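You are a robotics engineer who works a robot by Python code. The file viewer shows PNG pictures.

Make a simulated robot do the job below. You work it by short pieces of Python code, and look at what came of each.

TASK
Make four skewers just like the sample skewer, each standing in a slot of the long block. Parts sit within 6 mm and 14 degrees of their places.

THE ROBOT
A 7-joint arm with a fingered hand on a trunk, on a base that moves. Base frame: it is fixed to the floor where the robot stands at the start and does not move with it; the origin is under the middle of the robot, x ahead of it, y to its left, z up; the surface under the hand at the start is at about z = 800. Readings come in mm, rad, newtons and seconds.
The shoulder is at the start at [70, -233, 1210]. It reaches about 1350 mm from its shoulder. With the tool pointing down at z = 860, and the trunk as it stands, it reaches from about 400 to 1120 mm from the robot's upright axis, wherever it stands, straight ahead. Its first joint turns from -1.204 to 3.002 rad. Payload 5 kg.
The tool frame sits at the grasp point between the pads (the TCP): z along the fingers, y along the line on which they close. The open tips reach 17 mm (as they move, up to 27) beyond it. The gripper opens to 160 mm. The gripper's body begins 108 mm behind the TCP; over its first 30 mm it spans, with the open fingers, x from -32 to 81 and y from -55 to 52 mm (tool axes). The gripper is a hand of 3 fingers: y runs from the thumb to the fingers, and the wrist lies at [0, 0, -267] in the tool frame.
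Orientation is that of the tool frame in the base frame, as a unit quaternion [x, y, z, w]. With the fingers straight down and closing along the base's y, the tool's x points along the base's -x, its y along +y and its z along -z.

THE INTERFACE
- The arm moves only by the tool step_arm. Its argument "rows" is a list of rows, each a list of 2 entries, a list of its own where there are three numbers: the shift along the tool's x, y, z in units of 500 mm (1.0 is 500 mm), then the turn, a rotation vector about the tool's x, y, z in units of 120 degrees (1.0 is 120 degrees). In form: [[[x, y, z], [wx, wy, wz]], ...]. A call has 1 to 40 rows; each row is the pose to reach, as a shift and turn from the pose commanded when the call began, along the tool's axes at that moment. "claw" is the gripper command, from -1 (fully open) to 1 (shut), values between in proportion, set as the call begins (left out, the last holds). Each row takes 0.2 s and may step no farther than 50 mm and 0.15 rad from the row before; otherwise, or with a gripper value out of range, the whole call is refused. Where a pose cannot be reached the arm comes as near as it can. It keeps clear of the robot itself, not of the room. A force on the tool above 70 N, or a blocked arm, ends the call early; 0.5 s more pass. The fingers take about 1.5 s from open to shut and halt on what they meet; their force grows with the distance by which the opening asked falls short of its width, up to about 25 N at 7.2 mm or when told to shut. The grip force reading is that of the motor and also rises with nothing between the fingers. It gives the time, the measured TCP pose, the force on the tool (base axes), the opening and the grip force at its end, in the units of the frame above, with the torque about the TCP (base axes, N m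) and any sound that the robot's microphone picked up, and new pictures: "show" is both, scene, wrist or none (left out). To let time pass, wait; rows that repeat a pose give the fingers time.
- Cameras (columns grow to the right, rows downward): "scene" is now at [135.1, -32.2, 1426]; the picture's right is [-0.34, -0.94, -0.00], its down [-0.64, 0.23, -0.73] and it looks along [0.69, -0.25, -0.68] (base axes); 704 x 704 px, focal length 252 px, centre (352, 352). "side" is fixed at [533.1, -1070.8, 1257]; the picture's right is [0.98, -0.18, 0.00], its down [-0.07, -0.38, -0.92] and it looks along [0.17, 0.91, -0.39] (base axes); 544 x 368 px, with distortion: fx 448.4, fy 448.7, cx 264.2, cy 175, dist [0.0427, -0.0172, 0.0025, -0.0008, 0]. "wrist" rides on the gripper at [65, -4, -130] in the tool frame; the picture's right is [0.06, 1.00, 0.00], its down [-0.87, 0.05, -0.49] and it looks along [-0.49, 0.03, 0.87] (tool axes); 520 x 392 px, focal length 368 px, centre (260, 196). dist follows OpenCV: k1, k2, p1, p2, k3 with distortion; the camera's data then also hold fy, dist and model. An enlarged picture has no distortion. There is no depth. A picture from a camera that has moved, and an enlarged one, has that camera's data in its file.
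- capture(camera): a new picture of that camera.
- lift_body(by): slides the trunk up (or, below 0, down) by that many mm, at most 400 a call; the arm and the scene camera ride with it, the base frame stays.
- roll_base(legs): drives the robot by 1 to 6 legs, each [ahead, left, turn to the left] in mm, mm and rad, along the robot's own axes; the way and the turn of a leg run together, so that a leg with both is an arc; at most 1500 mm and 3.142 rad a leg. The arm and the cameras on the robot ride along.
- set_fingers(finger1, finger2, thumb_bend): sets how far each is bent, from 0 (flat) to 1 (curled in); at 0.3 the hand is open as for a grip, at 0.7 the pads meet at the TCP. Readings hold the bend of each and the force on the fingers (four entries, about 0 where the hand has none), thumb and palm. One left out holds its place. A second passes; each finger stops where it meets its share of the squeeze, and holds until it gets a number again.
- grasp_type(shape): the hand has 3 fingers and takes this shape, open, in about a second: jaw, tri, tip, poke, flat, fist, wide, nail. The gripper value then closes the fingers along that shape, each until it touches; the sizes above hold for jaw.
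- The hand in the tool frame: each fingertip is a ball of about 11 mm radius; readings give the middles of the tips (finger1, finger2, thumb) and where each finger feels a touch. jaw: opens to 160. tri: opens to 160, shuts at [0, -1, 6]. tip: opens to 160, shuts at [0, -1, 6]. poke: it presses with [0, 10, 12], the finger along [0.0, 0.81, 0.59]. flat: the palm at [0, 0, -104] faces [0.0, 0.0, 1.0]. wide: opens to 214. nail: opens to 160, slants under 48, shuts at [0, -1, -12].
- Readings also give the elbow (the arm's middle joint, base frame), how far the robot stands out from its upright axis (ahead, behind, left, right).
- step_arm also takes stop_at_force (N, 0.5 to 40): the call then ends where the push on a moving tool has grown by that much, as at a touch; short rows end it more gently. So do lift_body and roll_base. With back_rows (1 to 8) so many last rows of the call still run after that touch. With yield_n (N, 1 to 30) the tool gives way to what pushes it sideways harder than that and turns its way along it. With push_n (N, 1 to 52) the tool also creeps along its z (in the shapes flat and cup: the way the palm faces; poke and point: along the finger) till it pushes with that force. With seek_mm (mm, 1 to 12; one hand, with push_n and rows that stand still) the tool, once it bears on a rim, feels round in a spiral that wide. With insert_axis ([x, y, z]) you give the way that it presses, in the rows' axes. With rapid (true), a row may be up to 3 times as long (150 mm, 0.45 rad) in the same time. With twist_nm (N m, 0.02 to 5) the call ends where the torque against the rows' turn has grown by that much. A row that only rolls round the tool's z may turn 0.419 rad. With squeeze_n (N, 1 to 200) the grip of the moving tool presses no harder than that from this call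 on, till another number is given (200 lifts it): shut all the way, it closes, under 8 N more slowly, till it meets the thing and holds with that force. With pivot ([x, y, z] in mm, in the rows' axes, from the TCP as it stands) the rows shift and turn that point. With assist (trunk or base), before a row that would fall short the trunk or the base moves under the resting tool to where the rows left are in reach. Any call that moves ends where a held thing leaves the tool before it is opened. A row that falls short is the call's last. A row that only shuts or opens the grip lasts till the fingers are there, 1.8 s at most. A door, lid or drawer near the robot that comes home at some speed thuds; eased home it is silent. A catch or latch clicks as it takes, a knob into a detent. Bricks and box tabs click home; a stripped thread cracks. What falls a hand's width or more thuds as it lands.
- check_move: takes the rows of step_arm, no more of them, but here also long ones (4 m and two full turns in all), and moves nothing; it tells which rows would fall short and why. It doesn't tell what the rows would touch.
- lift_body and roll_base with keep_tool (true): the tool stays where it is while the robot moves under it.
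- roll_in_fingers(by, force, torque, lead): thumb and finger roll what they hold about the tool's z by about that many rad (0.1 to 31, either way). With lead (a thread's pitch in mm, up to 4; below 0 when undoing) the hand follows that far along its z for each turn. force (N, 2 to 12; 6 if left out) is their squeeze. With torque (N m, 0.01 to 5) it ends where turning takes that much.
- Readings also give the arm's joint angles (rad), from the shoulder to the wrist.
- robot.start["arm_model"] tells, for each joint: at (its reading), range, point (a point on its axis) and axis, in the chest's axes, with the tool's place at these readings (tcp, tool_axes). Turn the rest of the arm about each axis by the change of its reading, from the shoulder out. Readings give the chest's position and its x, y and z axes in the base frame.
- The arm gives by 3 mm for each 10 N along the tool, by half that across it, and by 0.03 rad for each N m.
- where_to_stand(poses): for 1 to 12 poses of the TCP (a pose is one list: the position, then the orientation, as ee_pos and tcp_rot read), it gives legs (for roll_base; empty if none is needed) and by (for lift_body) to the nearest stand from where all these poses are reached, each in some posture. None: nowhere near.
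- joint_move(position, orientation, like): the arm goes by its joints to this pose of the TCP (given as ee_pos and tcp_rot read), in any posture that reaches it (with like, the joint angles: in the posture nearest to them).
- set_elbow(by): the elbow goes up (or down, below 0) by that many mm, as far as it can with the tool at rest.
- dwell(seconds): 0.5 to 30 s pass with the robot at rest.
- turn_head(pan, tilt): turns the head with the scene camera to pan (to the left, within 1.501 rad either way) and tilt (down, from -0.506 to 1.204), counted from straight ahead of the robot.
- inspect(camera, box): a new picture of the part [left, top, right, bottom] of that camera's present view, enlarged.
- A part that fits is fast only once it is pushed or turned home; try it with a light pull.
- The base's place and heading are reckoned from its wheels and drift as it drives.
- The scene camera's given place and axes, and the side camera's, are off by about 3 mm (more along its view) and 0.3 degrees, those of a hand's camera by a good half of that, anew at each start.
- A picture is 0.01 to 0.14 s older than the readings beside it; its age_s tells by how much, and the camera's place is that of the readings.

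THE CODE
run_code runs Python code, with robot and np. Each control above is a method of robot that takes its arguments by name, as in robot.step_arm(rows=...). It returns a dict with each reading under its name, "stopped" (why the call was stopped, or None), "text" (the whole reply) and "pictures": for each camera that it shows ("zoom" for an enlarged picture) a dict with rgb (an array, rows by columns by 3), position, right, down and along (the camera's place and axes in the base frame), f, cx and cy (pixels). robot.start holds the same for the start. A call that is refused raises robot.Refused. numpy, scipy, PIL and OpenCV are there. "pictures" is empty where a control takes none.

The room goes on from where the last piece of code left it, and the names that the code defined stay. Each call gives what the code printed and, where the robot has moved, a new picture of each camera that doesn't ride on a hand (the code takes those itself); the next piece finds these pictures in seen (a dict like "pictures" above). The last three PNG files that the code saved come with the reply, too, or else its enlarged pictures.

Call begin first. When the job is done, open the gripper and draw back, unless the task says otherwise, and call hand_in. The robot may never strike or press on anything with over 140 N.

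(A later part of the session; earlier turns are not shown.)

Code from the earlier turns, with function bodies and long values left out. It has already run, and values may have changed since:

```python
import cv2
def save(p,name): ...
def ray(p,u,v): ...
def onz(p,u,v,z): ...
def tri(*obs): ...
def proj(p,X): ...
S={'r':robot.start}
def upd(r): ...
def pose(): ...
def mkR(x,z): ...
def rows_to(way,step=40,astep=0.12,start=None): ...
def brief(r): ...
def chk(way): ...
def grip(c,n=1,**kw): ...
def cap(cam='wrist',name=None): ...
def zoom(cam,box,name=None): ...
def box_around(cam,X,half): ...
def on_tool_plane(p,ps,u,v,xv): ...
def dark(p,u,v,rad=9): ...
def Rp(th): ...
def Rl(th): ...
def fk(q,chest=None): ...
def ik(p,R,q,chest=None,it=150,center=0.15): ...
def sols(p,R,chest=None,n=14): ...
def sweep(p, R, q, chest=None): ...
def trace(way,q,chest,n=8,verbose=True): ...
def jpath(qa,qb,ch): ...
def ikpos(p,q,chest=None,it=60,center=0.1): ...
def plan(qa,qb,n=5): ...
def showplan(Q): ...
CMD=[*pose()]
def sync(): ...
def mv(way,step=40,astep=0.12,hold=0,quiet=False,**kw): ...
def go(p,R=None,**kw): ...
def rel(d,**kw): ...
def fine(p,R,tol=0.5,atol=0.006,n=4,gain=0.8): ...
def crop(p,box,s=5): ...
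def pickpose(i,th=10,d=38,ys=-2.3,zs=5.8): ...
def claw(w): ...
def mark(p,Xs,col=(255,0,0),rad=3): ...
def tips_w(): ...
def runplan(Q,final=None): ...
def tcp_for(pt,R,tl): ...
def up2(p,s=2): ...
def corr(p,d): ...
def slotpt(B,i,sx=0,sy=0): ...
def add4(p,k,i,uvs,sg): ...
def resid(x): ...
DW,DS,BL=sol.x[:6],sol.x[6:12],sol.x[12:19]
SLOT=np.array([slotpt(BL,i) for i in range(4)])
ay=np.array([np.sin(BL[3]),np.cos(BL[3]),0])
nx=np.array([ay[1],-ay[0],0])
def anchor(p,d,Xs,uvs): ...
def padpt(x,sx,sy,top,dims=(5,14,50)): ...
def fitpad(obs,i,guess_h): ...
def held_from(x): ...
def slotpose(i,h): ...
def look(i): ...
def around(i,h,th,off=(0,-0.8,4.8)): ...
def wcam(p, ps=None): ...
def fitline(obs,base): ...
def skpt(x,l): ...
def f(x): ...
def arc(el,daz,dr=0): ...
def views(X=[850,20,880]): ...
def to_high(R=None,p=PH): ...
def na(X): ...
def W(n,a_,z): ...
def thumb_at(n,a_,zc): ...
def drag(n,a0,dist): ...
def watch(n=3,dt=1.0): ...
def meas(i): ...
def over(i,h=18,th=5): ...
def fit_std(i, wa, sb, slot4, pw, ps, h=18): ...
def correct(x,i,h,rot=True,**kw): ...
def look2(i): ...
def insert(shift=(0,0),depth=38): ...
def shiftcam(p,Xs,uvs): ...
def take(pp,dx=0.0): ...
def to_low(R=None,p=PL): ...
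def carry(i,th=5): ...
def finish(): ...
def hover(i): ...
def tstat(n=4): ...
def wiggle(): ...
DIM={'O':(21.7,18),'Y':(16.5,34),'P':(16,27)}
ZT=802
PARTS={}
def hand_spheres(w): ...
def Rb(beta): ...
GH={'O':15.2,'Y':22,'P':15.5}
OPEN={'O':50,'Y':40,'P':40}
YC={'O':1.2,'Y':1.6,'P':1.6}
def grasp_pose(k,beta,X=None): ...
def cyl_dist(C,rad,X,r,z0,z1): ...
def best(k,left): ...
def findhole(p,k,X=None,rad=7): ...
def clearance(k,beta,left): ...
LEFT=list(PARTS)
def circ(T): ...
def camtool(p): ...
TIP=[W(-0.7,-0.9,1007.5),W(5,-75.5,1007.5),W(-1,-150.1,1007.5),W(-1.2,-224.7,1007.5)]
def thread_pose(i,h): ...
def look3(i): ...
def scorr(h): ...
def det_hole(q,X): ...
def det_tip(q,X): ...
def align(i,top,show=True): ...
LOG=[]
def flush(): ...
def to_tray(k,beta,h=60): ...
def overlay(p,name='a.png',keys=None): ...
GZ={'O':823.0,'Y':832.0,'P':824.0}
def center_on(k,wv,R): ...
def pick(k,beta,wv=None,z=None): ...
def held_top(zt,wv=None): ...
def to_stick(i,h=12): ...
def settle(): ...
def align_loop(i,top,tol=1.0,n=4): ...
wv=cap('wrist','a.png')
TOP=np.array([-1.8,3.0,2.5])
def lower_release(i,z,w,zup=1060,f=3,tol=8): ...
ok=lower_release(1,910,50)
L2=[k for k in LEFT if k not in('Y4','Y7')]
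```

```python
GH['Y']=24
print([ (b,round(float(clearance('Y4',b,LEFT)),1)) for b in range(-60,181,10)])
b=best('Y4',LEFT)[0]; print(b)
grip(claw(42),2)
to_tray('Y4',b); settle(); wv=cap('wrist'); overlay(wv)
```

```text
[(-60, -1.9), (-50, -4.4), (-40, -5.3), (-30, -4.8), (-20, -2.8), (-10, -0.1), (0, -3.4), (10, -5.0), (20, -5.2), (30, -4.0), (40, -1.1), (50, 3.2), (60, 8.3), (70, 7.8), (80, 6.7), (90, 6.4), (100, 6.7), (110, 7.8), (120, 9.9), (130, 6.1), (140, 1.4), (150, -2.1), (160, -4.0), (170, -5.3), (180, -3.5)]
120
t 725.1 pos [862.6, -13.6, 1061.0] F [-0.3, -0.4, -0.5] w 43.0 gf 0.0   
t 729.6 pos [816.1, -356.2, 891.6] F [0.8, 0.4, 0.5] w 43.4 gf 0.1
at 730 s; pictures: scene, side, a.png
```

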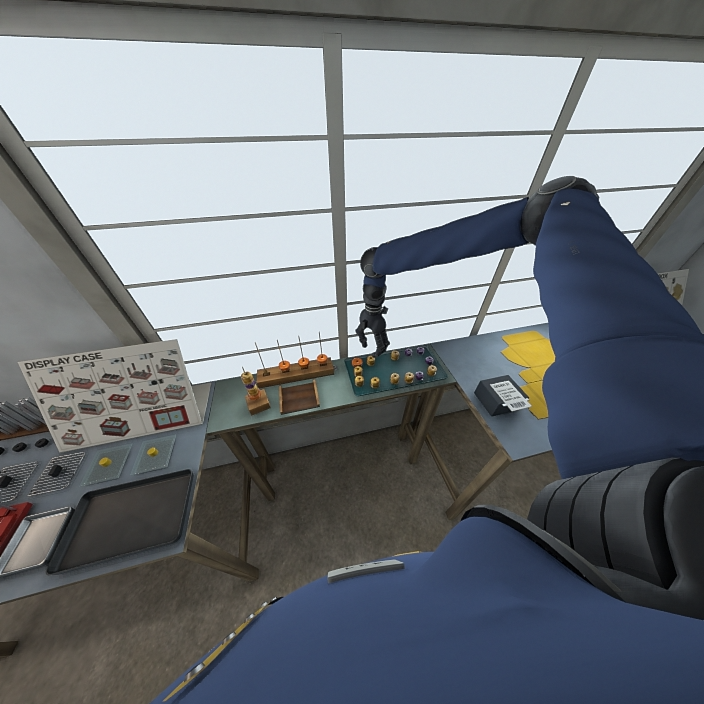

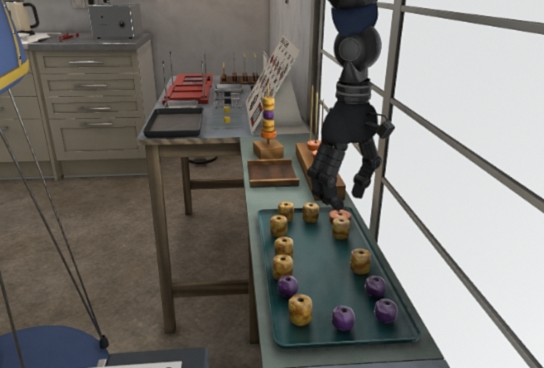

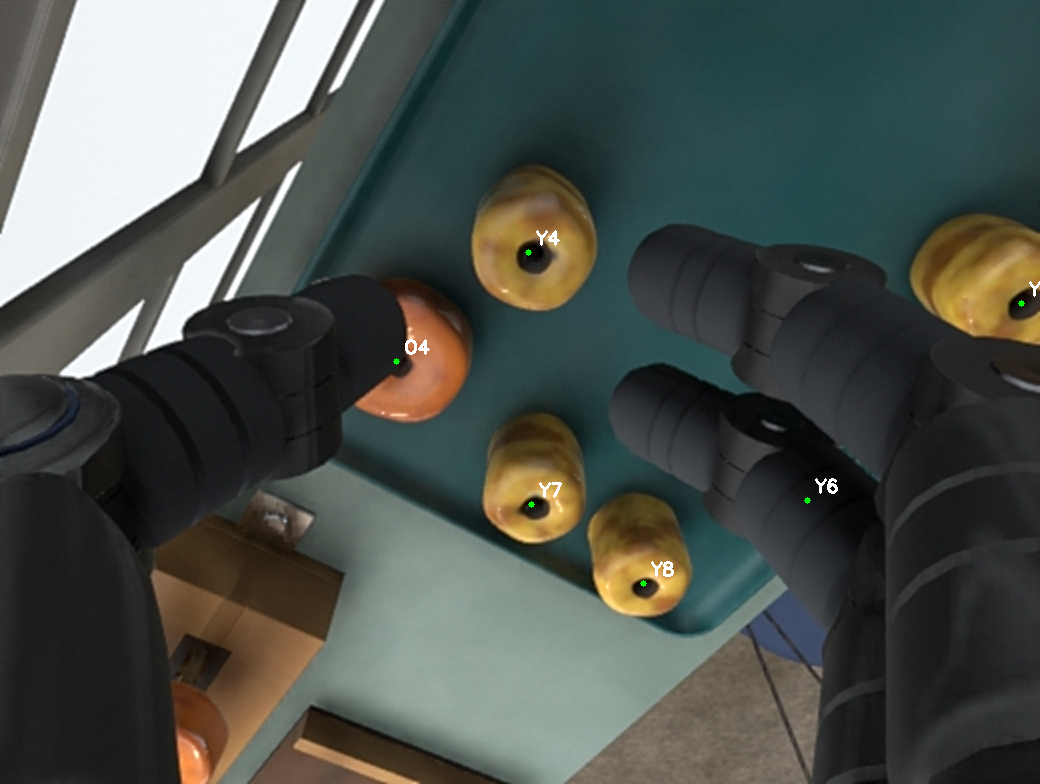

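```python
r=pick('Y4',120,wv)
zg=CMD[0][2]; print(zg)
r=rel([0,0,45],step=10); settle()
wv=cap('wrist','a.png'); print(held_top(zg-836.3,wv), circ(S['r']['touch']),S['r']['touch'])
```

```text
shift [-2.52 -2.03 -0.  ]
t 732.9 pos [812.1, -358.8, 831.0] F [-0.2, 1.0, 0.1] w 43.4 gf 0.0   
t 734.4 pos [812.3, -358.9, 830.9] F [0.6, 0.1, 0.1] w 23.6 gf 7.3   
[[8.3, 15.4, 6.0], [-10.9, 15.0, 5.6], [0.6, -13.2, 5.4]] 23.6 [3.5, 3.1, 0.1, 0.0, 6.9, 0.0]
832.0
t 735.9 pos [813.8, -358.5, 876.6] F [0.2, 0.0, 0.5] w 21.2 gf 10.5   
(array([-1.52,  3.46, -4.3 ]), (np.float64(264.7810650887574), np.float64(184.57396449704143))) (array([-0.32,  2.96]), np.float64(15.82079382812393)) [[10.6, 14.4, 5.7], [-10.7, 14.9, 5.3], [1.1, -12.8, 5.4]]
at 736 s; pictures: scene, side, a.png
```

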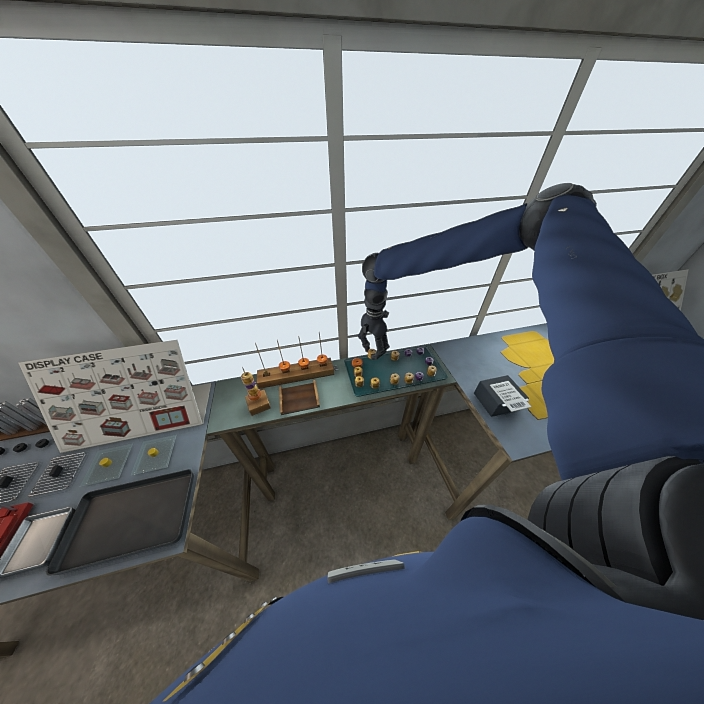

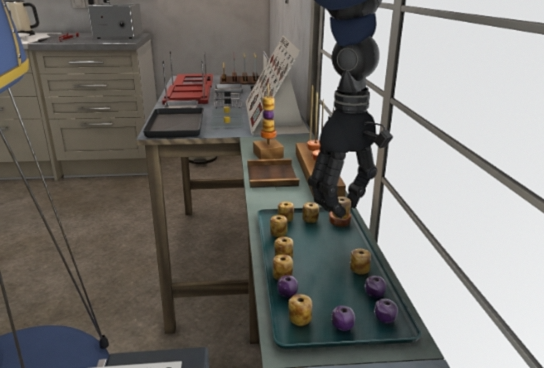

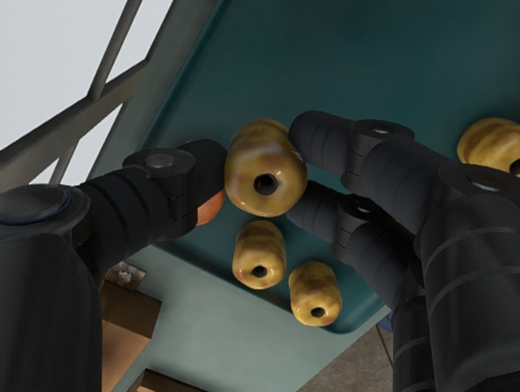

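```python
LEFT.remove('Y4')
def align(i,top,show=True,update=True):
    X=TIP[i].copy(); sa=corr(zoom('side',box_around('side',X+[0,0,18],31)),DS)
    sc=cap('scene'); u,v=proj(sc,X+[0,0,18]); h=scorr(zoom('scene',[u-30,v-30,u+30,v+30]))
    P,R=pose(); Hh=P+R.apply(top); A=[];b=[];bt=[];ims=[];ok=True
    for q in (sa,h):
        hd,scv=det_hole(q,Hh); td=det_tip(q,X)
        if td is None or scv<0.25: ok=False
        if td is None: td=proj(q,X)
        J=[(proj(q,Hh+e)-proj(q,Hh))[0] for e in (np.array([1.,0,0]),np.array([0,1.,0]))]
        A.append(J); b.append((hd-proj(q,Hh))[0]-(td-proj(q,X))[0]); bt.append((td-proj(q,X))[0])
        im=np.ascontiguousarray(q['rgb']).astype(np.uint8).copy()
        ax=hd+proj(q,Hh-[0,0,Hh[2]-X[2]])-proj(q,Hh)
        cv2.line(im,(int(hd[0]),int(hd[1])),(int(ax[0]),int(ax[1])),(255,255,255),1)
        for pt in (hd,td): cv2.circle(im,(int(pt[0]),int(pt[1])),2,(0,255,0),-1)
        c=(proj(q,X)+proj(q,Hh))/2; c0=np.clip([int(c[0])-130,int(c[1])-130],0,[im.shape[1]-260,im.shape[0]-260]); ims.append(im[c0[1]:c0[1]+260,c0[0]:c0[0]+260]); print('  score %.2f'%scv,end='')
    ts=np.linalg.solve(A,bt)
    err=np.linalg.solve(A,b)+(Hh-X)[:2]; print('  hole-tip',err,'tip shift',ts,ok)
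    if ok and update: TIP[i]=X+[ts[0],ts[1],0]
    LOG.append(np.hstack(ims)); S['al']=(sa,h)
    return err,ok
TIP[3]=W(4,-224.7,1007.5)
TOP=np.array([-1.2,3.3,-4.5]); HOLE=np.array([-1.0,3.2,29.3])
to_stick(3,12); settle()
print(align(3,TOP)); flush()
```

```text
t 741.1 pos [853.7, -162.0, 1047.9] F [0.8, 0.7, 0.2] w 20.8 gf 9.7   
  score 0.95  score 1.21  hole-tip [-0.79  1.38] tip shift [-0.7   1.11] True
(array([-0.79,  1.38]), True)
at 742 s; pictures: scene, side, a.png
```

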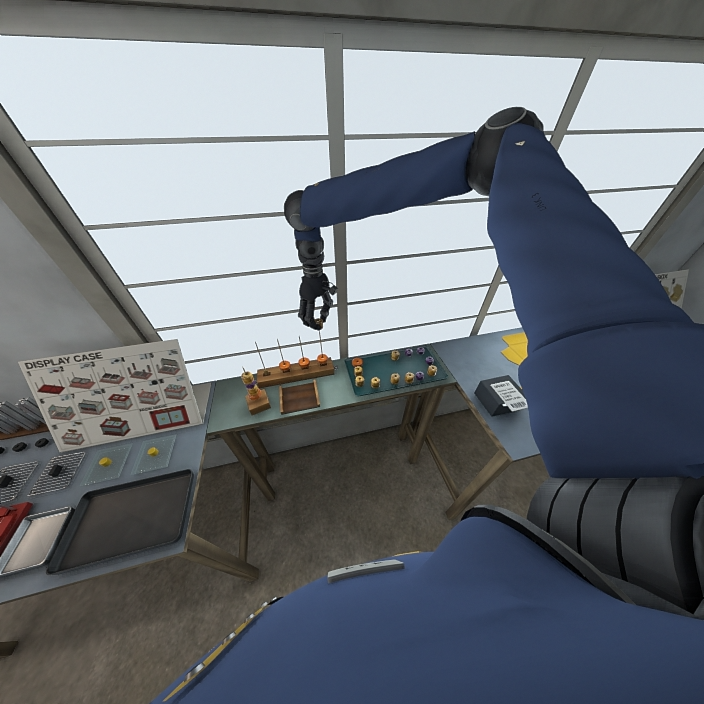

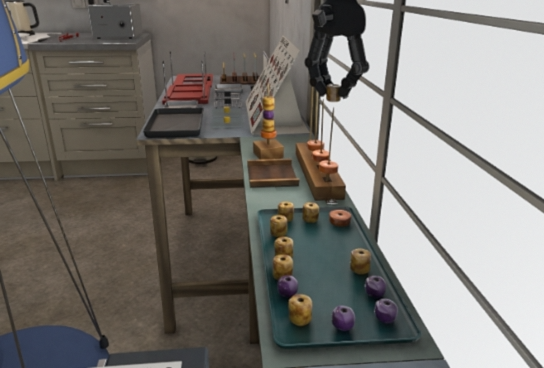

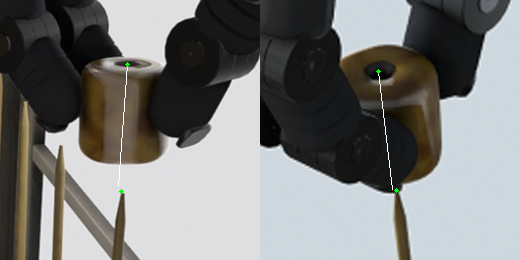

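```python
rel([0.7,-1.2,0],quiet=True)
ok=align_loop(3,TOP); flush(); print(ok)
if ok:
    r=rel([0,0,-56],step=4,stop_at_force=2)
    zoom('side',box_around('side',TIP[3],45),'b.png');
```

```text
score 0.98  score 1.24  hole-tip [-0.05  0.56] tip shift [0.01 0.02] True
True
t 745.9 pos [853.8, -163.3, 992.9] F [0.0, 0.1, 1.1] w 20.8 gf 9.7
at 746 s; pictures: scene, side, a.png, b.png
```

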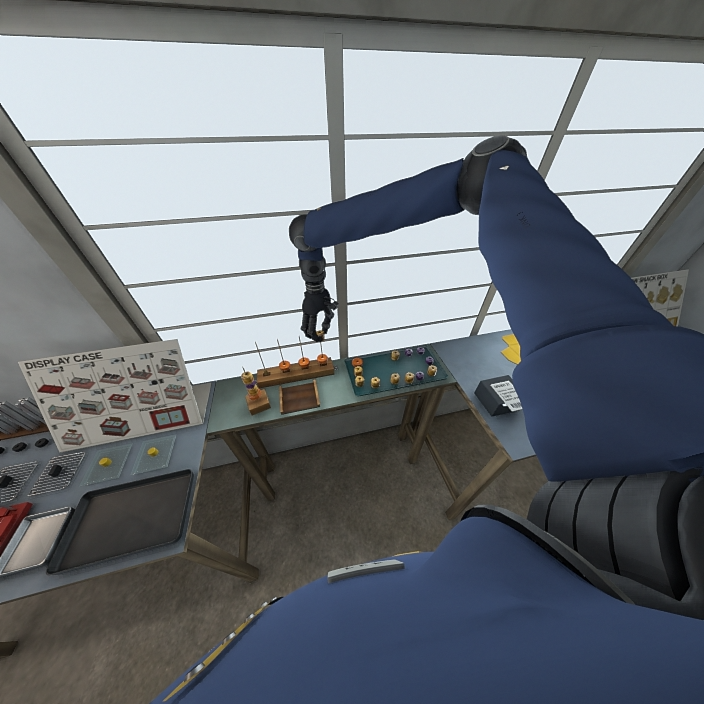

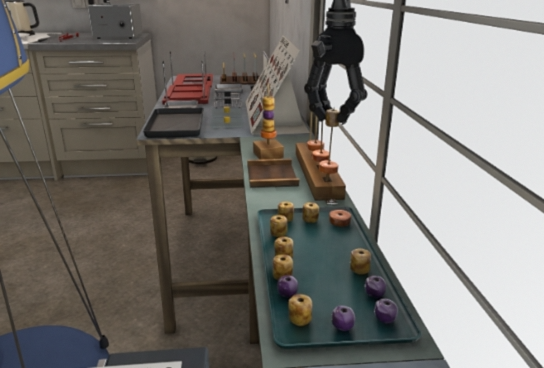

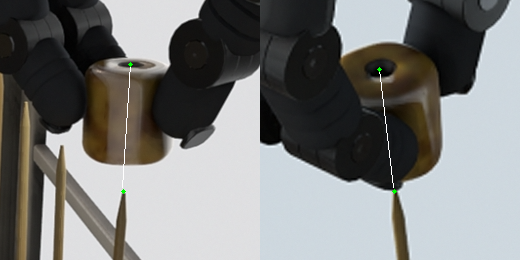

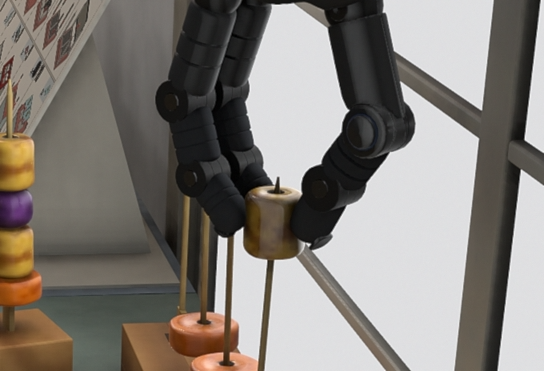

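```python
ok=lower_release(3,910,42)
zoom('side',box_around('side',TIP[3]-[0,0,80],65),'b.png')
def clear_terms(k,beta,left,w=None,dy=0,dz=0):
    p,R=grasp_pose(k,beta); p=p+R.apply([0,dy,0])+[0,0,dz]; H=hand_spheres(w or OPEN[k[0]]); C=p+R.apply(H[:,:3]); rad=H[:,3]
    d={j:cyl_dist(C,rad,PARTS[j],DIM[j[0]][0],0,ZT+DIM[j[0]][1]) for j in left if j!=k}
    n=(C-SLOT[0])@nx; a_=(C-SLOT[0])@ay
    edge=np.min([n+171,32-n,a_+690,-319-a_],0)-5; dz=C[:,2]-809.5
    d['rim']=(np.where((edge>0)&(dz>0),np.hypot(edge,dz),np.maximum(edge,dz))-rad).min()+2
    d['win']=(80-n-rad).min(); d['mull']=(np.hypot(np.maximum(68-n,0),np.maximum(np.abs(a_+332)-22,0))-rad).min()
    d['slot']=cyl_dist(C,rad,SLOT[3],25,0,1010)
    return [(j,round(float(v),1)) for j,v in sorted(d.items(),key=lambda t:t[1])[:3]]
for b in (-20,-10,0,10,20,30,140,150,160): print(b,clear_terms('O4',b,LEFT,48))
if ok:
    grip(claw(48),2); to_tray('O4',0); settle(); wv=cap('wrist'); overlay(wv)
```

```text
t 749.8 pos [851.7, -164.4, 909.8] F [0.7, -0.4, -1.0] w 20.8 gf 9.7   
t 751.3 pos [851.7, -164.9, 909.3] F [0.0, -0.1, -0.4] w 40.6 gf 0.1   
t 757.8 pos [851.2, -165.3, 1059.7] F [0.0, -0.5, 0.1] w 40.4 gf 0.1   
-20 [('rim', -0.7), ('mull', 21.5), ('win', 32.0)]
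-10 [('rim', 2.3), ('mull', 21.6), ('Y7', 26.9)]
0 [('rim', 4.0), ('Y7', 20.6), ('mull', 21.4)]
10 [('rim', 2.3), ('Y7', 14.2), ('mull', 21.2)]
20 [('rim', 1.5), ('Y7', 8.0), ('mull', 17.4)]
30 [('Y7', 0.6), ('rim', 1.6), ('mull', 15.9)]
140 [('rim', 1.7), ('win', 10.5), ('Y7', 10.6)]
150 [('win', 4.7), ('rim', 5.5), ('Y7', 16.8)]
160 [('win', 0.8), ('rim', 3.8), ('mull', 13.3)]
t 758.6 pos [850.8, -165.0, 1059.6] F [-0.7, 0.6, 0.9] w 46.0 gf 0.0   
t 761.5 pos [829.2, -304.0, 882.5] F [0.3, -0.3, 0.1] w 46.2 gf 0.1
at 762 s; pictures: scene, side, b.png, a.png
```

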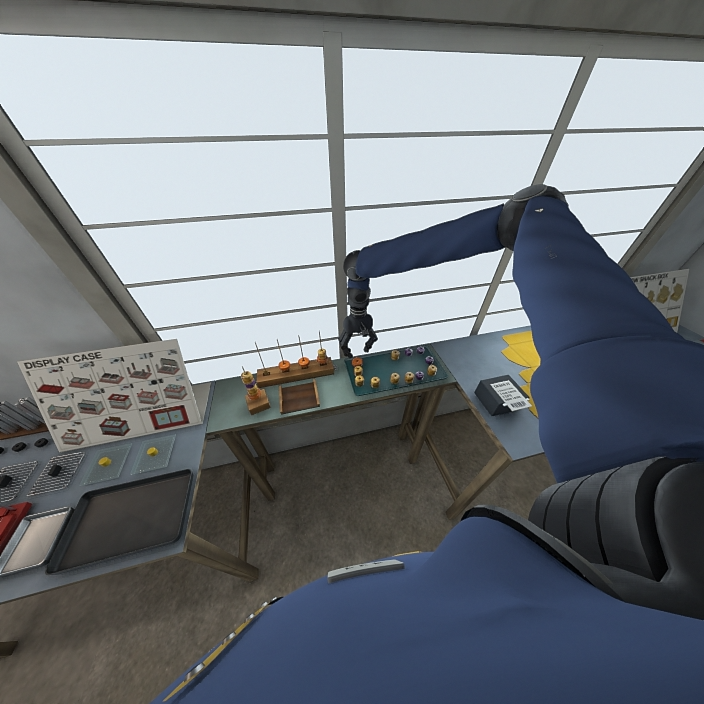

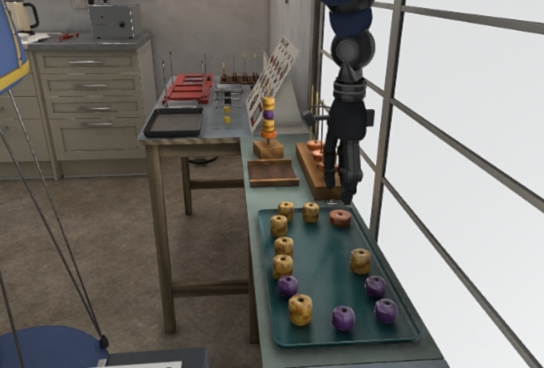

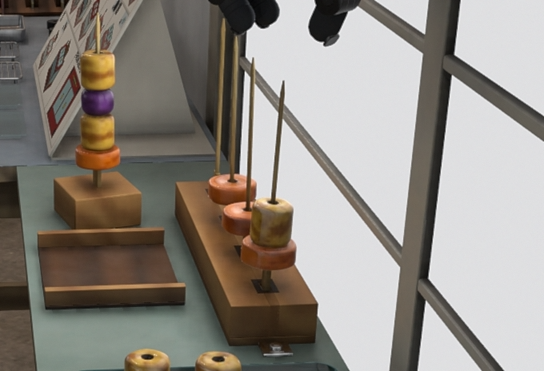

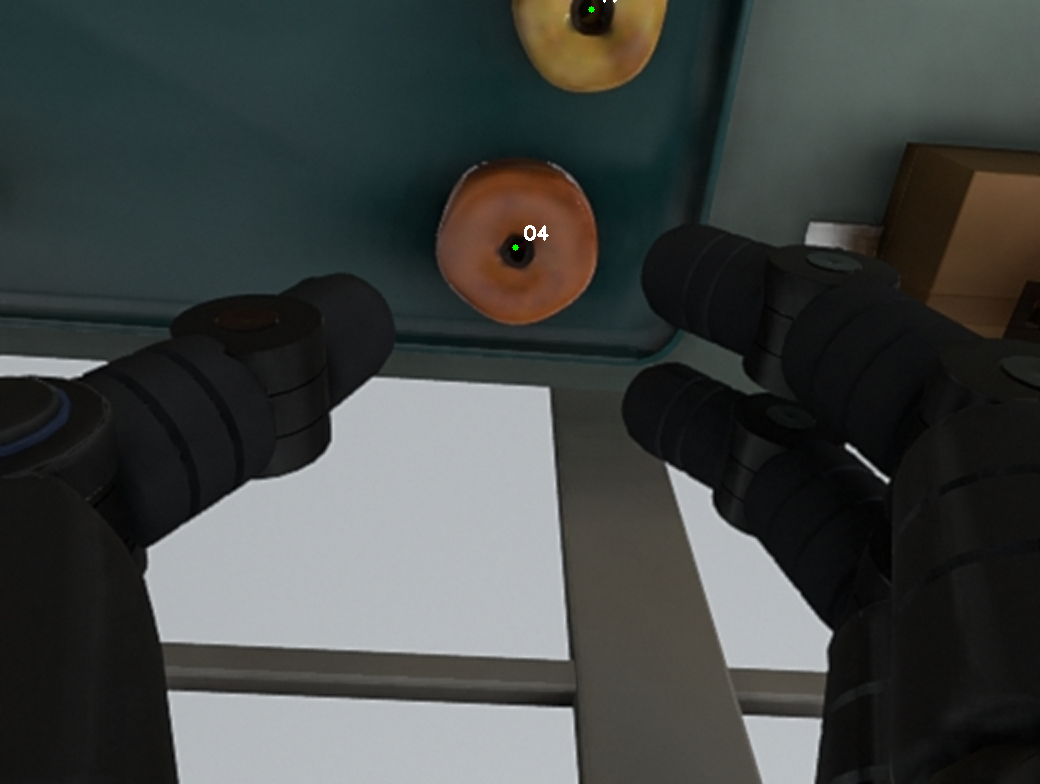

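```python
YC['O']=1.8
r=pick('O4',0,wv)
if r is not None:
    zg=CMD[0][2]; print(zg)
    r=rel([-3,0,40],step=10); settle()
    wv=cap('wrist','a.png'); print(held_top(zg-821,wv), circ(S['r']['touch']),S['r']['touch'])
```

```text
shift [ 0.75 -0.96 -0.  ]
t 764.5 pos [831.6, -303.6, 823.5] F [0.3, -0.4, -0.6] w 46.2 gf 0.0   
t 765.8 pos [831.6, -304.0, 823.2] F [-0.4, -0.7, 0.2] w 33.8 gf 7.8   
[[11.9, 22.0, 7.4], [-11.2, 19.1, 5.4], [0.1, -18.8, 5.1]] 33.8 [5.2, 2.9, 0.0, 0.1, 7.6, 0.0]
823.5
t 767.2 pos [828.7, -304.7, 863.9] F [-0.2, -0.2, 0.3] w 32.7 gf 9.9   
(array([1.02, 1.86, 2.5 ]), (np.float64(262.0217391304348), np.float64(171.944099378882))) (array([0.99, 2.28]), np.float64(20.776331648009165)) [[10.4, 20.8, 7.5], [-11.2, 19.1, 6.1], [1.0, -18.5, 4.8]]
at 768 s; pictures: scene, side, a.png
```

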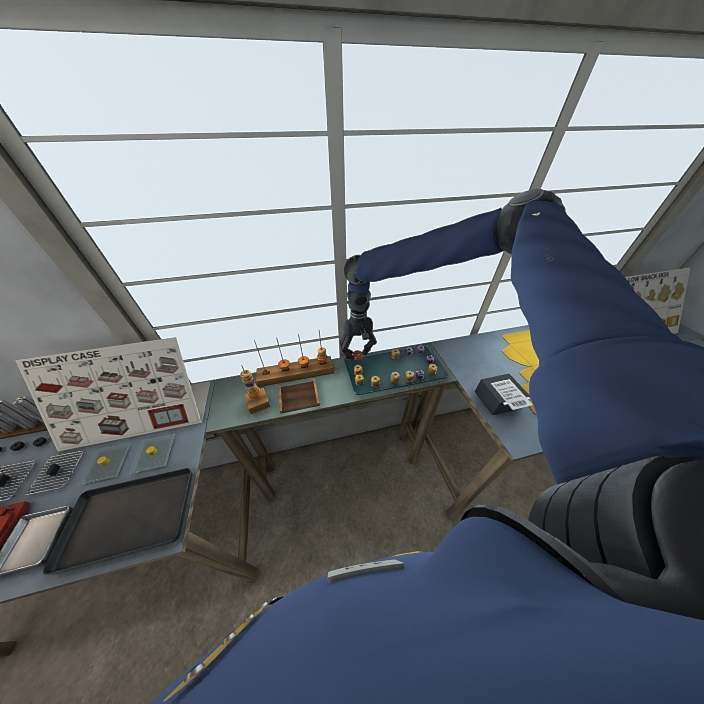

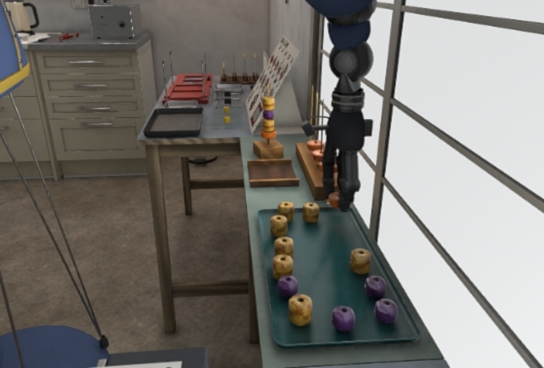

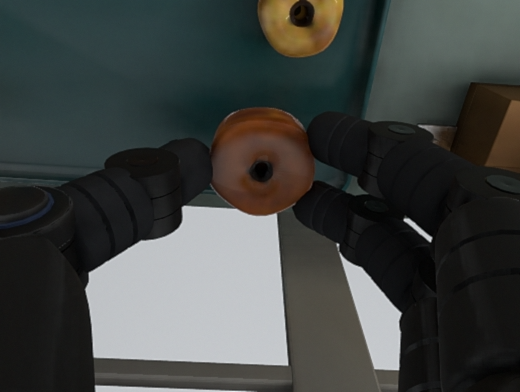

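```python
LEFT.remove('O4')
TOP=np.array([1.0,2.0,2.5]); HOLE=np.array([1.0,2.0,20.5])
to_stick(0,12)
ok=align_loop(0,TOP); flush(); print(ok)
if ok:
    r=rel([0,0,-41],step=4,stop_at_force=2)
    zoom('side',box_around('side',TIP[0],45),'b.png');
```

```text
t 772.6 pos [870.4, 64.4, 1039.1] F [-0.4, -0.2, 0.3] w 32.7 gf 9.5   
  score 0.91  score 1.17  hole-tip [-0.6   2.33] tip shift [-0.54  0.53] True
  score 0.90  score 1.16  hole-tip [-0.36 -0.41] tip shift [-0.02 -0.01] True
True
t 776.9 pos [870.6, 61.2, 998.0] F [0.0, 0.9, -0.5] w 32.7 gf 10.1
at 777 s; pictures: scene, side, a.png, b.png
```

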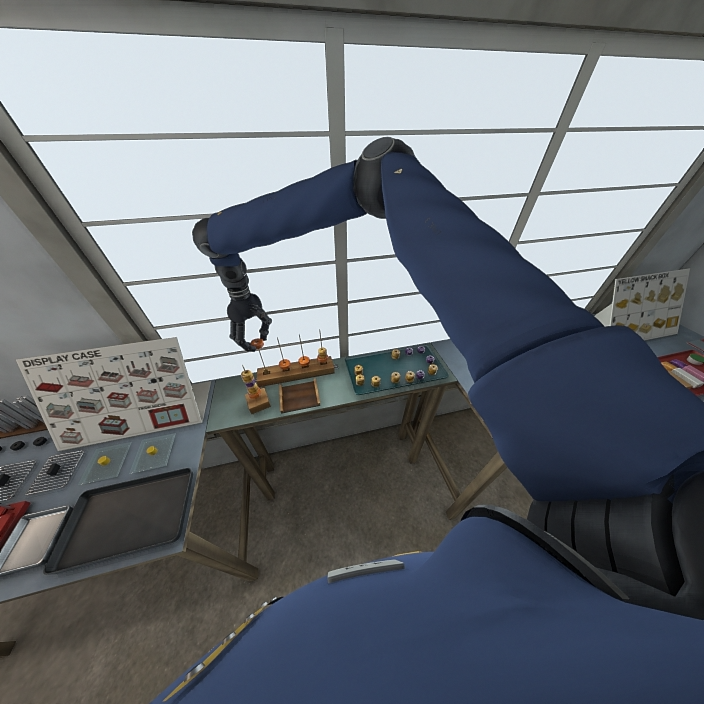

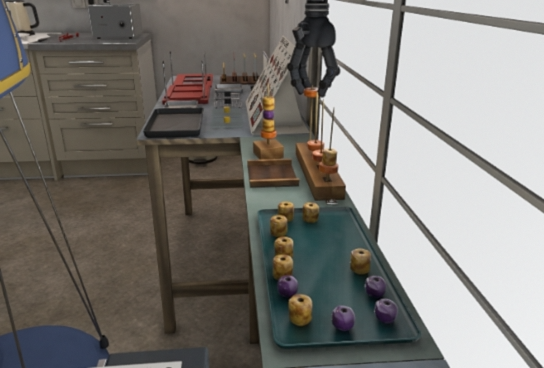

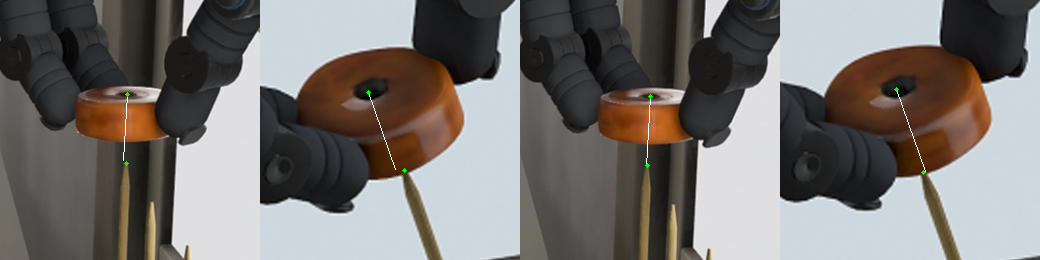

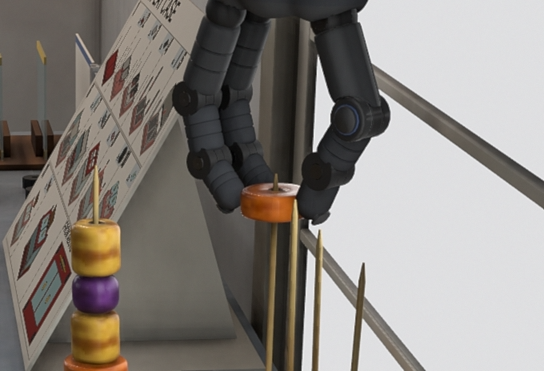

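```python
ok=lower_release(0,910,48)
zoom('side',box_around('side',TIP[1]-[0,0,80],65),'b.png')
for k in LEFT:
    b,c=best(k,LEFT); print(k,b,clear_terms(k,b,LEFT))
if ok:
    grip(claw(40),2); b=best('Y2',LEFT)[0]; to_tray('Y2',b); settle(); wv=cap('wrist'); overlay(wv)
```

```text
t 781.0 pos [872.8, 61.8, 910.9] F [-0.6, -0.2, 0.3] w 32.7 gf 9.8   
t 782.6 pos [872.6, 61.8, 910.9] F [-0.5, -0.1, 0.4] w 46.2 gf 0.2   
t 789.0 pos [869.4, 61.5, 1059.6] F [-0.5, -0.9, 0.2] w 46.2 gf 0.0   
P1 55 [('rim', 1.5), ('P2', 2.7), ('P3', 4.5)]
P2 30 [('rim', -3.3), ('Y1', -2.3), ('P4', 27.5)]
Y1 -50 [('rim', 7.5), ('P2', 9.4), ('P4', 9.5)]
P3 50 [('Y2', 1.3), ('rim', 1.3), ('P1', 16.1)]
P4 -60 [('rim', -3.3), ('Y3', -0.9), ('Y1', 30.2)]
Y2 40 [('rim', 12.7), ('P3', 13.4), ('win', 30.0)]
Y3 50 [('rim', 3.4), ('P4', 5.6), ('Y5', 6.5)]
Y5 25 [('rim', 5.1), ('Y3', 5.1), ('Y6', 6.6)]
Y6 35 [('rim', 3.5), ('Y8', 6.5), ('Y5', 24.9)]
Y7 150 [('rim', 5.2), ('Y8', 6.2), ('Y6', 12.2)]
Y8 40 [('rim', 3.4), ('Y7', 5.7), ('Y6', 24.6)]
t 790.0 pos [869.5, 61.6, 1059.4] F [0.5, 0.9, -0.4] w 38.6 gf 0.1   
t 793.9 pos [807.9, -468.4, 892.1] F [0.0, -0.4, -0.5] w 38.9 gf 0.0
at 794 s; pictures: scene, side, b.png, a.png
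```

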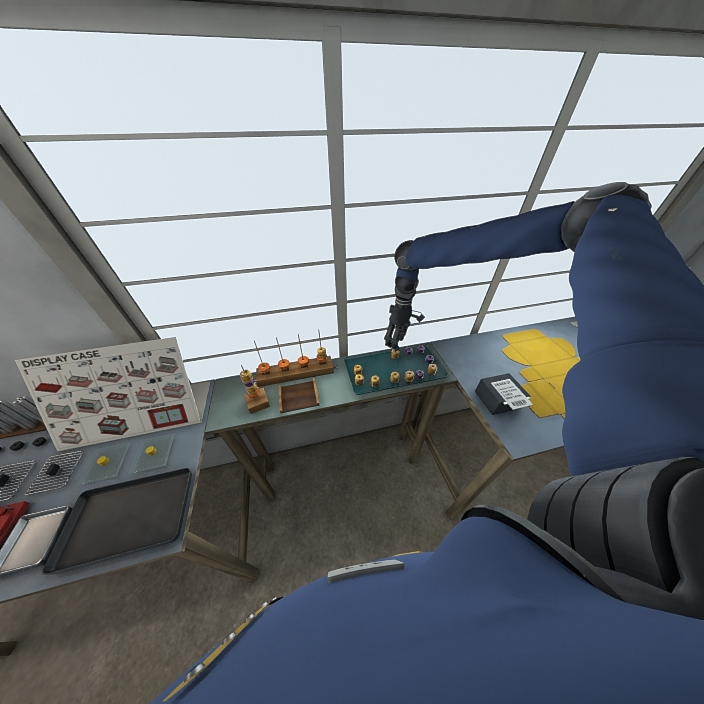

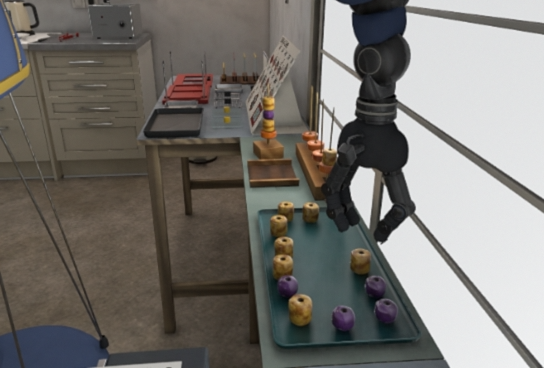

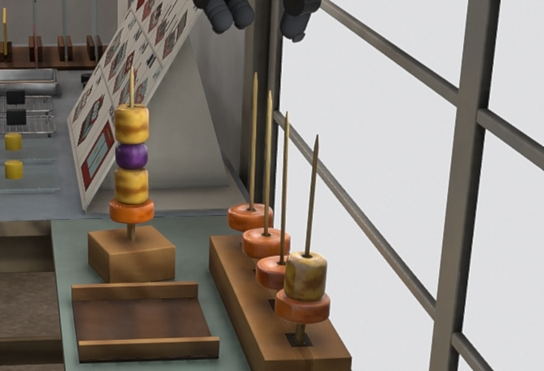

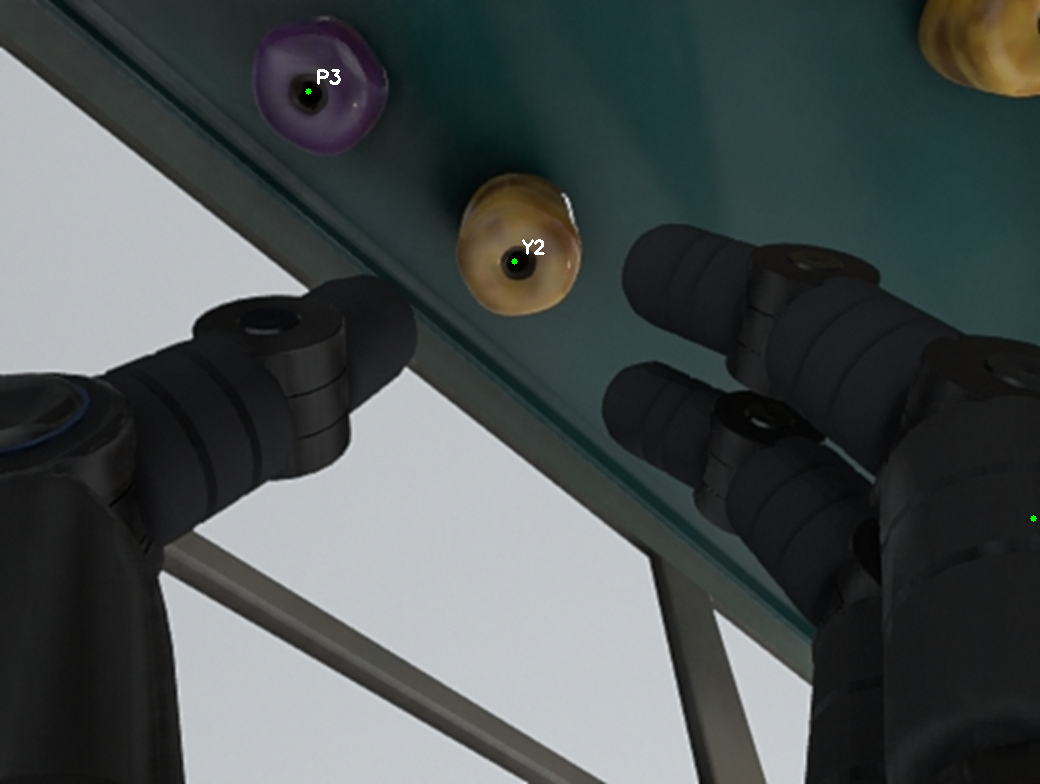

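```python
YC['Y']=2.4
def pick_carry(k,beta,i,wv,z=None):
    global TOP,HOLE
    r=pick(k,beta,wv,z)
    if r is None: return False
    zg=CMD[0][2]; H=DIM[k[0]][1]; zt=zg-(802.4+H)
    r=rel([0,0,45],step=10); settle(); r=S['r']
    w2=cap('wrist','c.png'); ht,uv=held_top(zt,w2)
    T=r['touch']; 
    if any(t is None for t in T) or r['width']<10: print('bad grip',T,r['width']); return False
    c,rad=circ(T); print(' held',ht,c,round(rad,1),'w',r['width'],'zg',zg)
    LEFT.remove(k)
    if np.linalg.norm(ht[:2]-c)>3.5: print('mismatch'); return False
    TOP=np.array([*(0.7*ht[:2]+0.3*c),zt]); HOLE=np.array([*(0.5*ht[:2]+0.5*c),zt+H])
    r=to_stick(i,12)
    if r['stopped']: return False
    ok=align_loop(i,TOP); flush()
    return ok
def thread(i,H):
    r=rel([0,0,-(12+H+11)],step=4,stop_at_force=2)
    zoom('side',box_around('side',TIP[i],45),'b.png'); return not r['stopped']
TIP[2]=TIP[2]+2*nx
ok=pick_carry('Y2',40,2,wv); print(ok)
if ok: thread(2,34)
```

```text
shift [ 1.58 -0.62 -0.  ]
t 797.3 pos [811.0, -470.4, 829.8] F [-0.2, -0.1, -0.7] w 38.9 gf 0.1   
t 798.7 pos [810.3, -468.7, 830.1] F [0.1, 0.1, 0.8] w 22.4 gf 10.3   
[[9.6, 15.3, 5.4], [-10.3, 14.2, 5.7], [0.1, -13.0, 5.6]] 22.4 [3.8, 4.3, 0.1, 0.0, 8.6, 0.0]
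t 800.1 pos [811.1, -470.2, 877.4] F [1.1, 0.3, -0.1] w 22.0 gf 10.3   
 held [-1.31  3.49 -4.4 ] [1.06 2.81] 16.0 w 22.0 zg 832.0
t 804.5 pos [855.8, -88.8, 1049.1] F [-0.3, 0.9, 0.1] w 21.9 gf 10.5   
  score 1.01  score 1.39  hole-tip [ 2.42 -0.15] tip shift [-4.65  1.36] True
  score 1.06  score 1.41  hole-tip [1.31 0.89] tip shift [-0.19 -0.36] True
  score 1.09  score 1.38  hole-tip [0.25 0.37] tip shift [ 0.01 -0.07] True
True
t 810.5 pos [854.5, -87.3, 991.2] F [0.8, 0.1, -0.5] w 21.9 gf 10.2
at 811 s; pictures: scene, side, c.png, a.png, b.png
```

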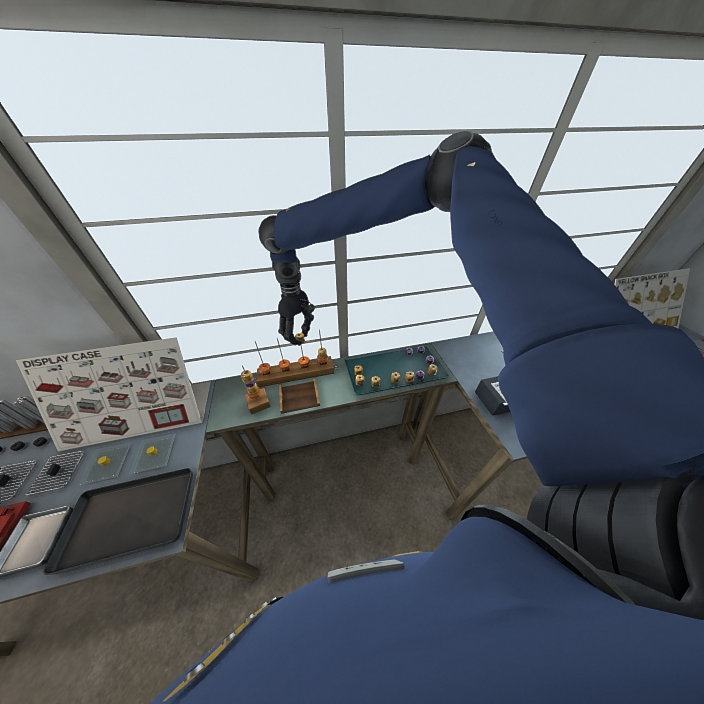

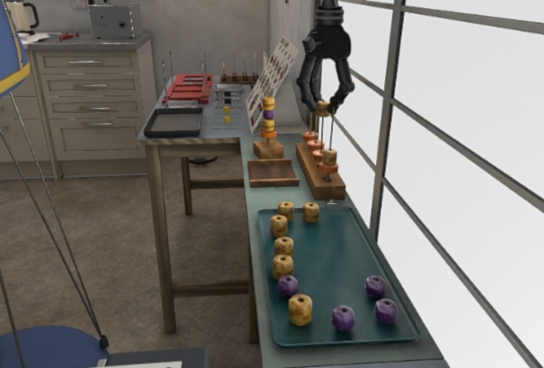

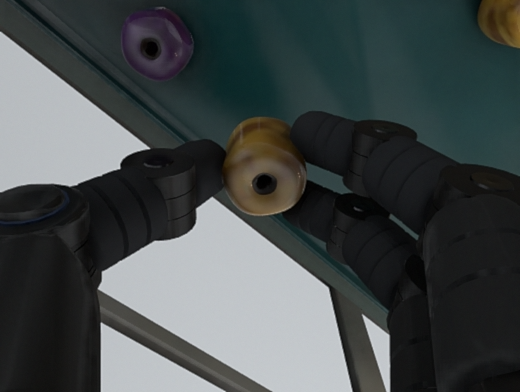

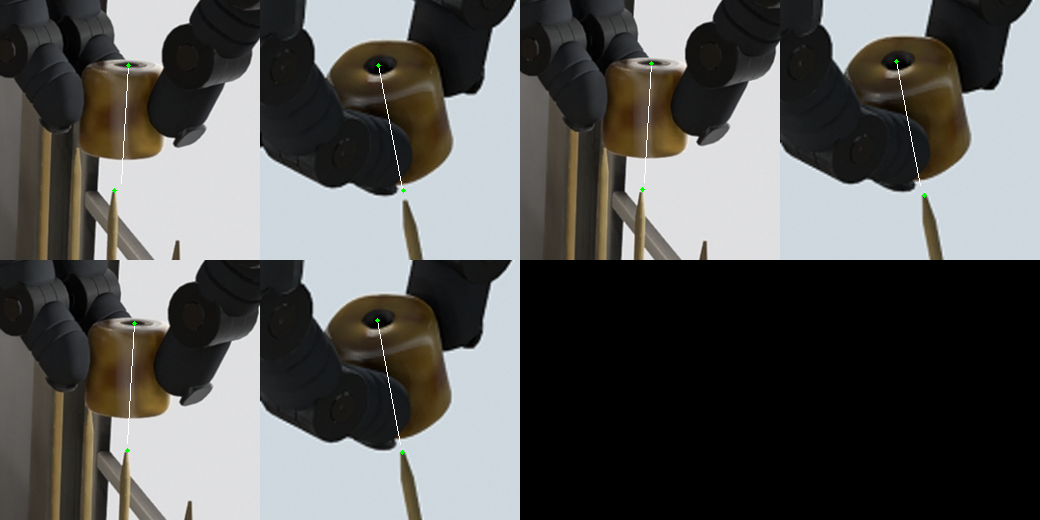

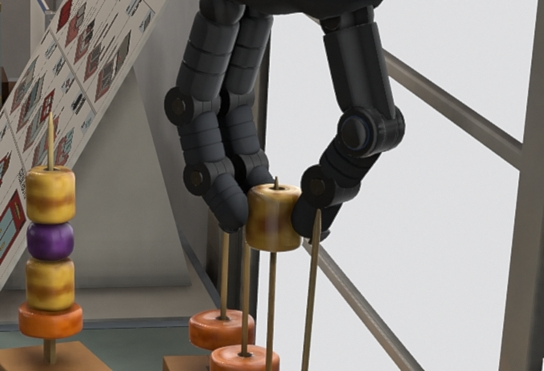

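```python
def finish_and_hover(i,z,k,w=40,b=None,tol=8):
    global wv,BETA
    ok=lower_release(i,z,40,tol=tol)
    zoom('side',box_around('side',TIP[1]-[0,0,80],65),'b.png')
    if not ok or k is None: return ok
    BETA=best(k,LEFT)[0] if b is None else b; print(k,BETA,clear_terms(k,BETA,LEFT,w))
    if abs(w-40)>1: grip(claw(w),2)
    r=to_tray(k,BETA); settle(); wv=cap('wrist'); overlay(wv); return not r['stopped']
finish_and_hover(2,910,'Y1',b=-48)
```

```text
t 814.5 pos [855.1, -88.5, 910.6] F [-0.3, 0.0, -0.2] w 21.9 gf 9.8   
t 816.0 pos [855.1, -88.5, 910.7] F [-0.5, -0.9, 0.2] w 38.3 gf 0.0   
t 822.5 pos [855.5, -89.1, 1059.2] F [0.3, -0.1, -0.4] w 38.3 gf 0.0   
Y1 -48 [('rim', 7.7), ('P4', 8.4), ('P2', 10.6)]
t 827.0 pos [675.6, -571.3, 892.4] F [0.7, 0.2, 0.0] w 38.4 gf 0.0
at 828 s; pictures: scene, side, b.png, a.png
```

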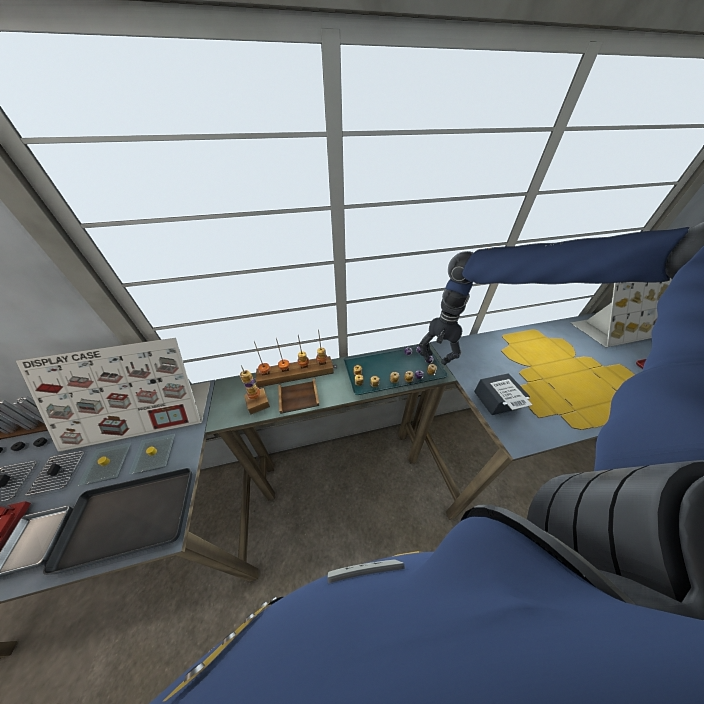

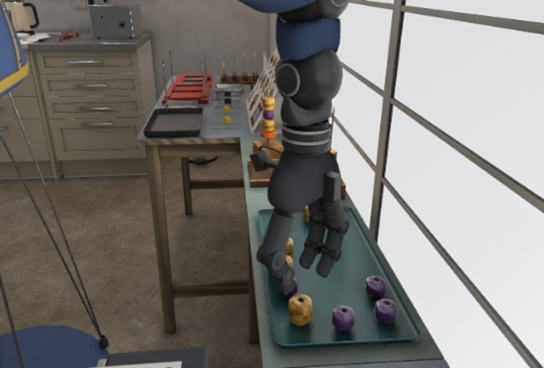

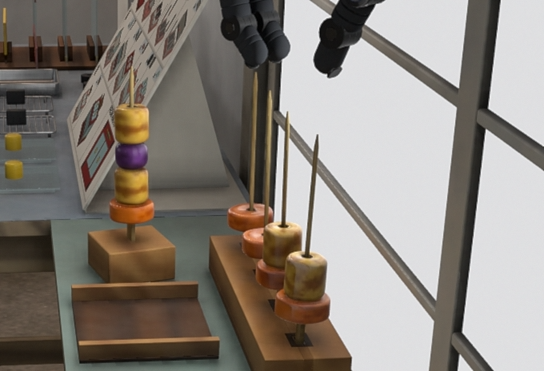

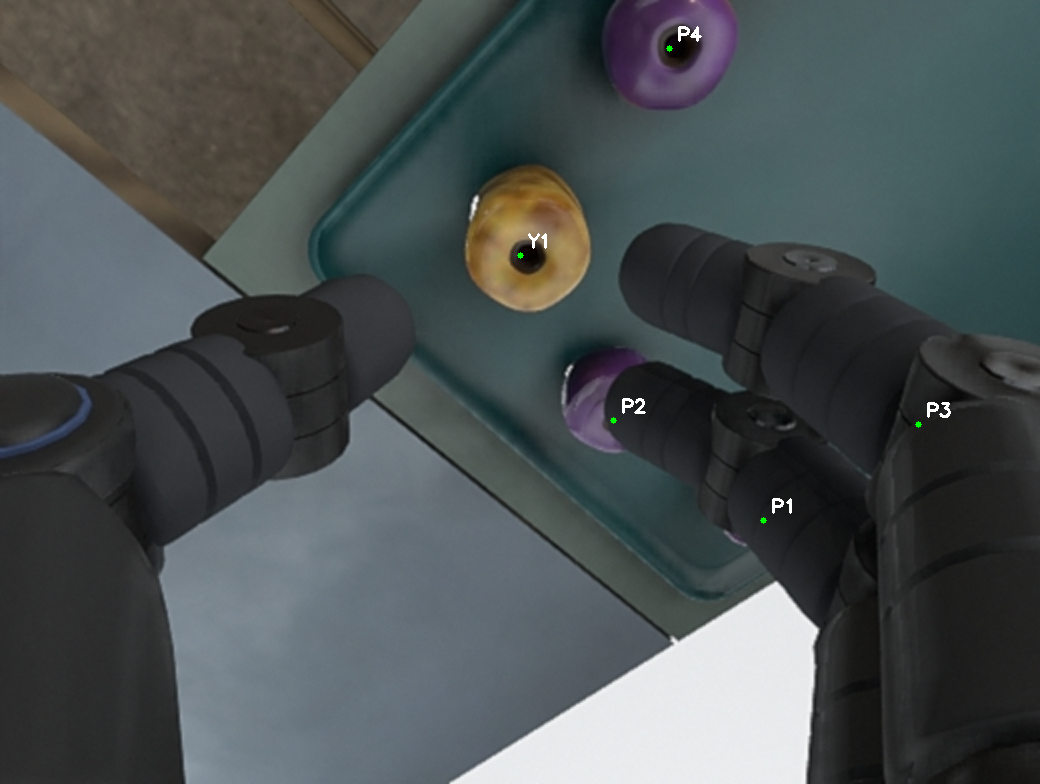

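```python
ok=pick_carry('Y1',BETA,1,wv); print(ok)
if ok: thread(1,34)
```

```text
shift [ 0.95  1.58 -0.  ]
t 830.4 pos [675.1, -569.8, 829.8] F [0.8, 0.2, -0.4] w 38.4 gf 0.0   
t 831.5 pos [675.1, -569.7, 829.6] F [0.2, -0.2, -0.6] w 23.0 gf 10.0   
[[11.2, 14.1, 5.9], [-9.4, 15.2, 5.8], [-0.8, -12.4, 5.2]] 23.0 [4.2, 3.3, 0.0, 0.1, 8.0, 0.0]
t 832.9 pos [676.0, -569.6, 876.4] F [0.4, -0.2, -0.1] w 23.0 gf 10.1   
 held [-2.52  2.8  -4.4 ] [-0.39  2.68] 16.0 w 23.0 zg 832.0
t 840.1 pos [865.8, -14.5, 1048.1] F [0.6, 0.3, -0.6] w 23.0 gf 8.9   
  score 1.06  score 1.20  hole-tip [ 3.41 -1.41] tip shift [-6.89  2.9 ] True
  score 1.06  score 1.21  hole-tip [ 2.39 -0.92] tip shift [-1.79 -0.77] True
  score 0.97  score 1.20  hole-tip [1.27 1.25] tip shift [-0.2  -0.25] True
  score 0.98  score 1.20  hole-tip [0.85 0.85] tip shift [ 0.03 -0.04] True
True
t 847.1 pos [860.0, -13.2, 991.0] F [-0.1, 0.3, -0.1] w 22.0 gf 10.0
at 847 s; pictures: scene, side, c.png, a.png, b.png
```

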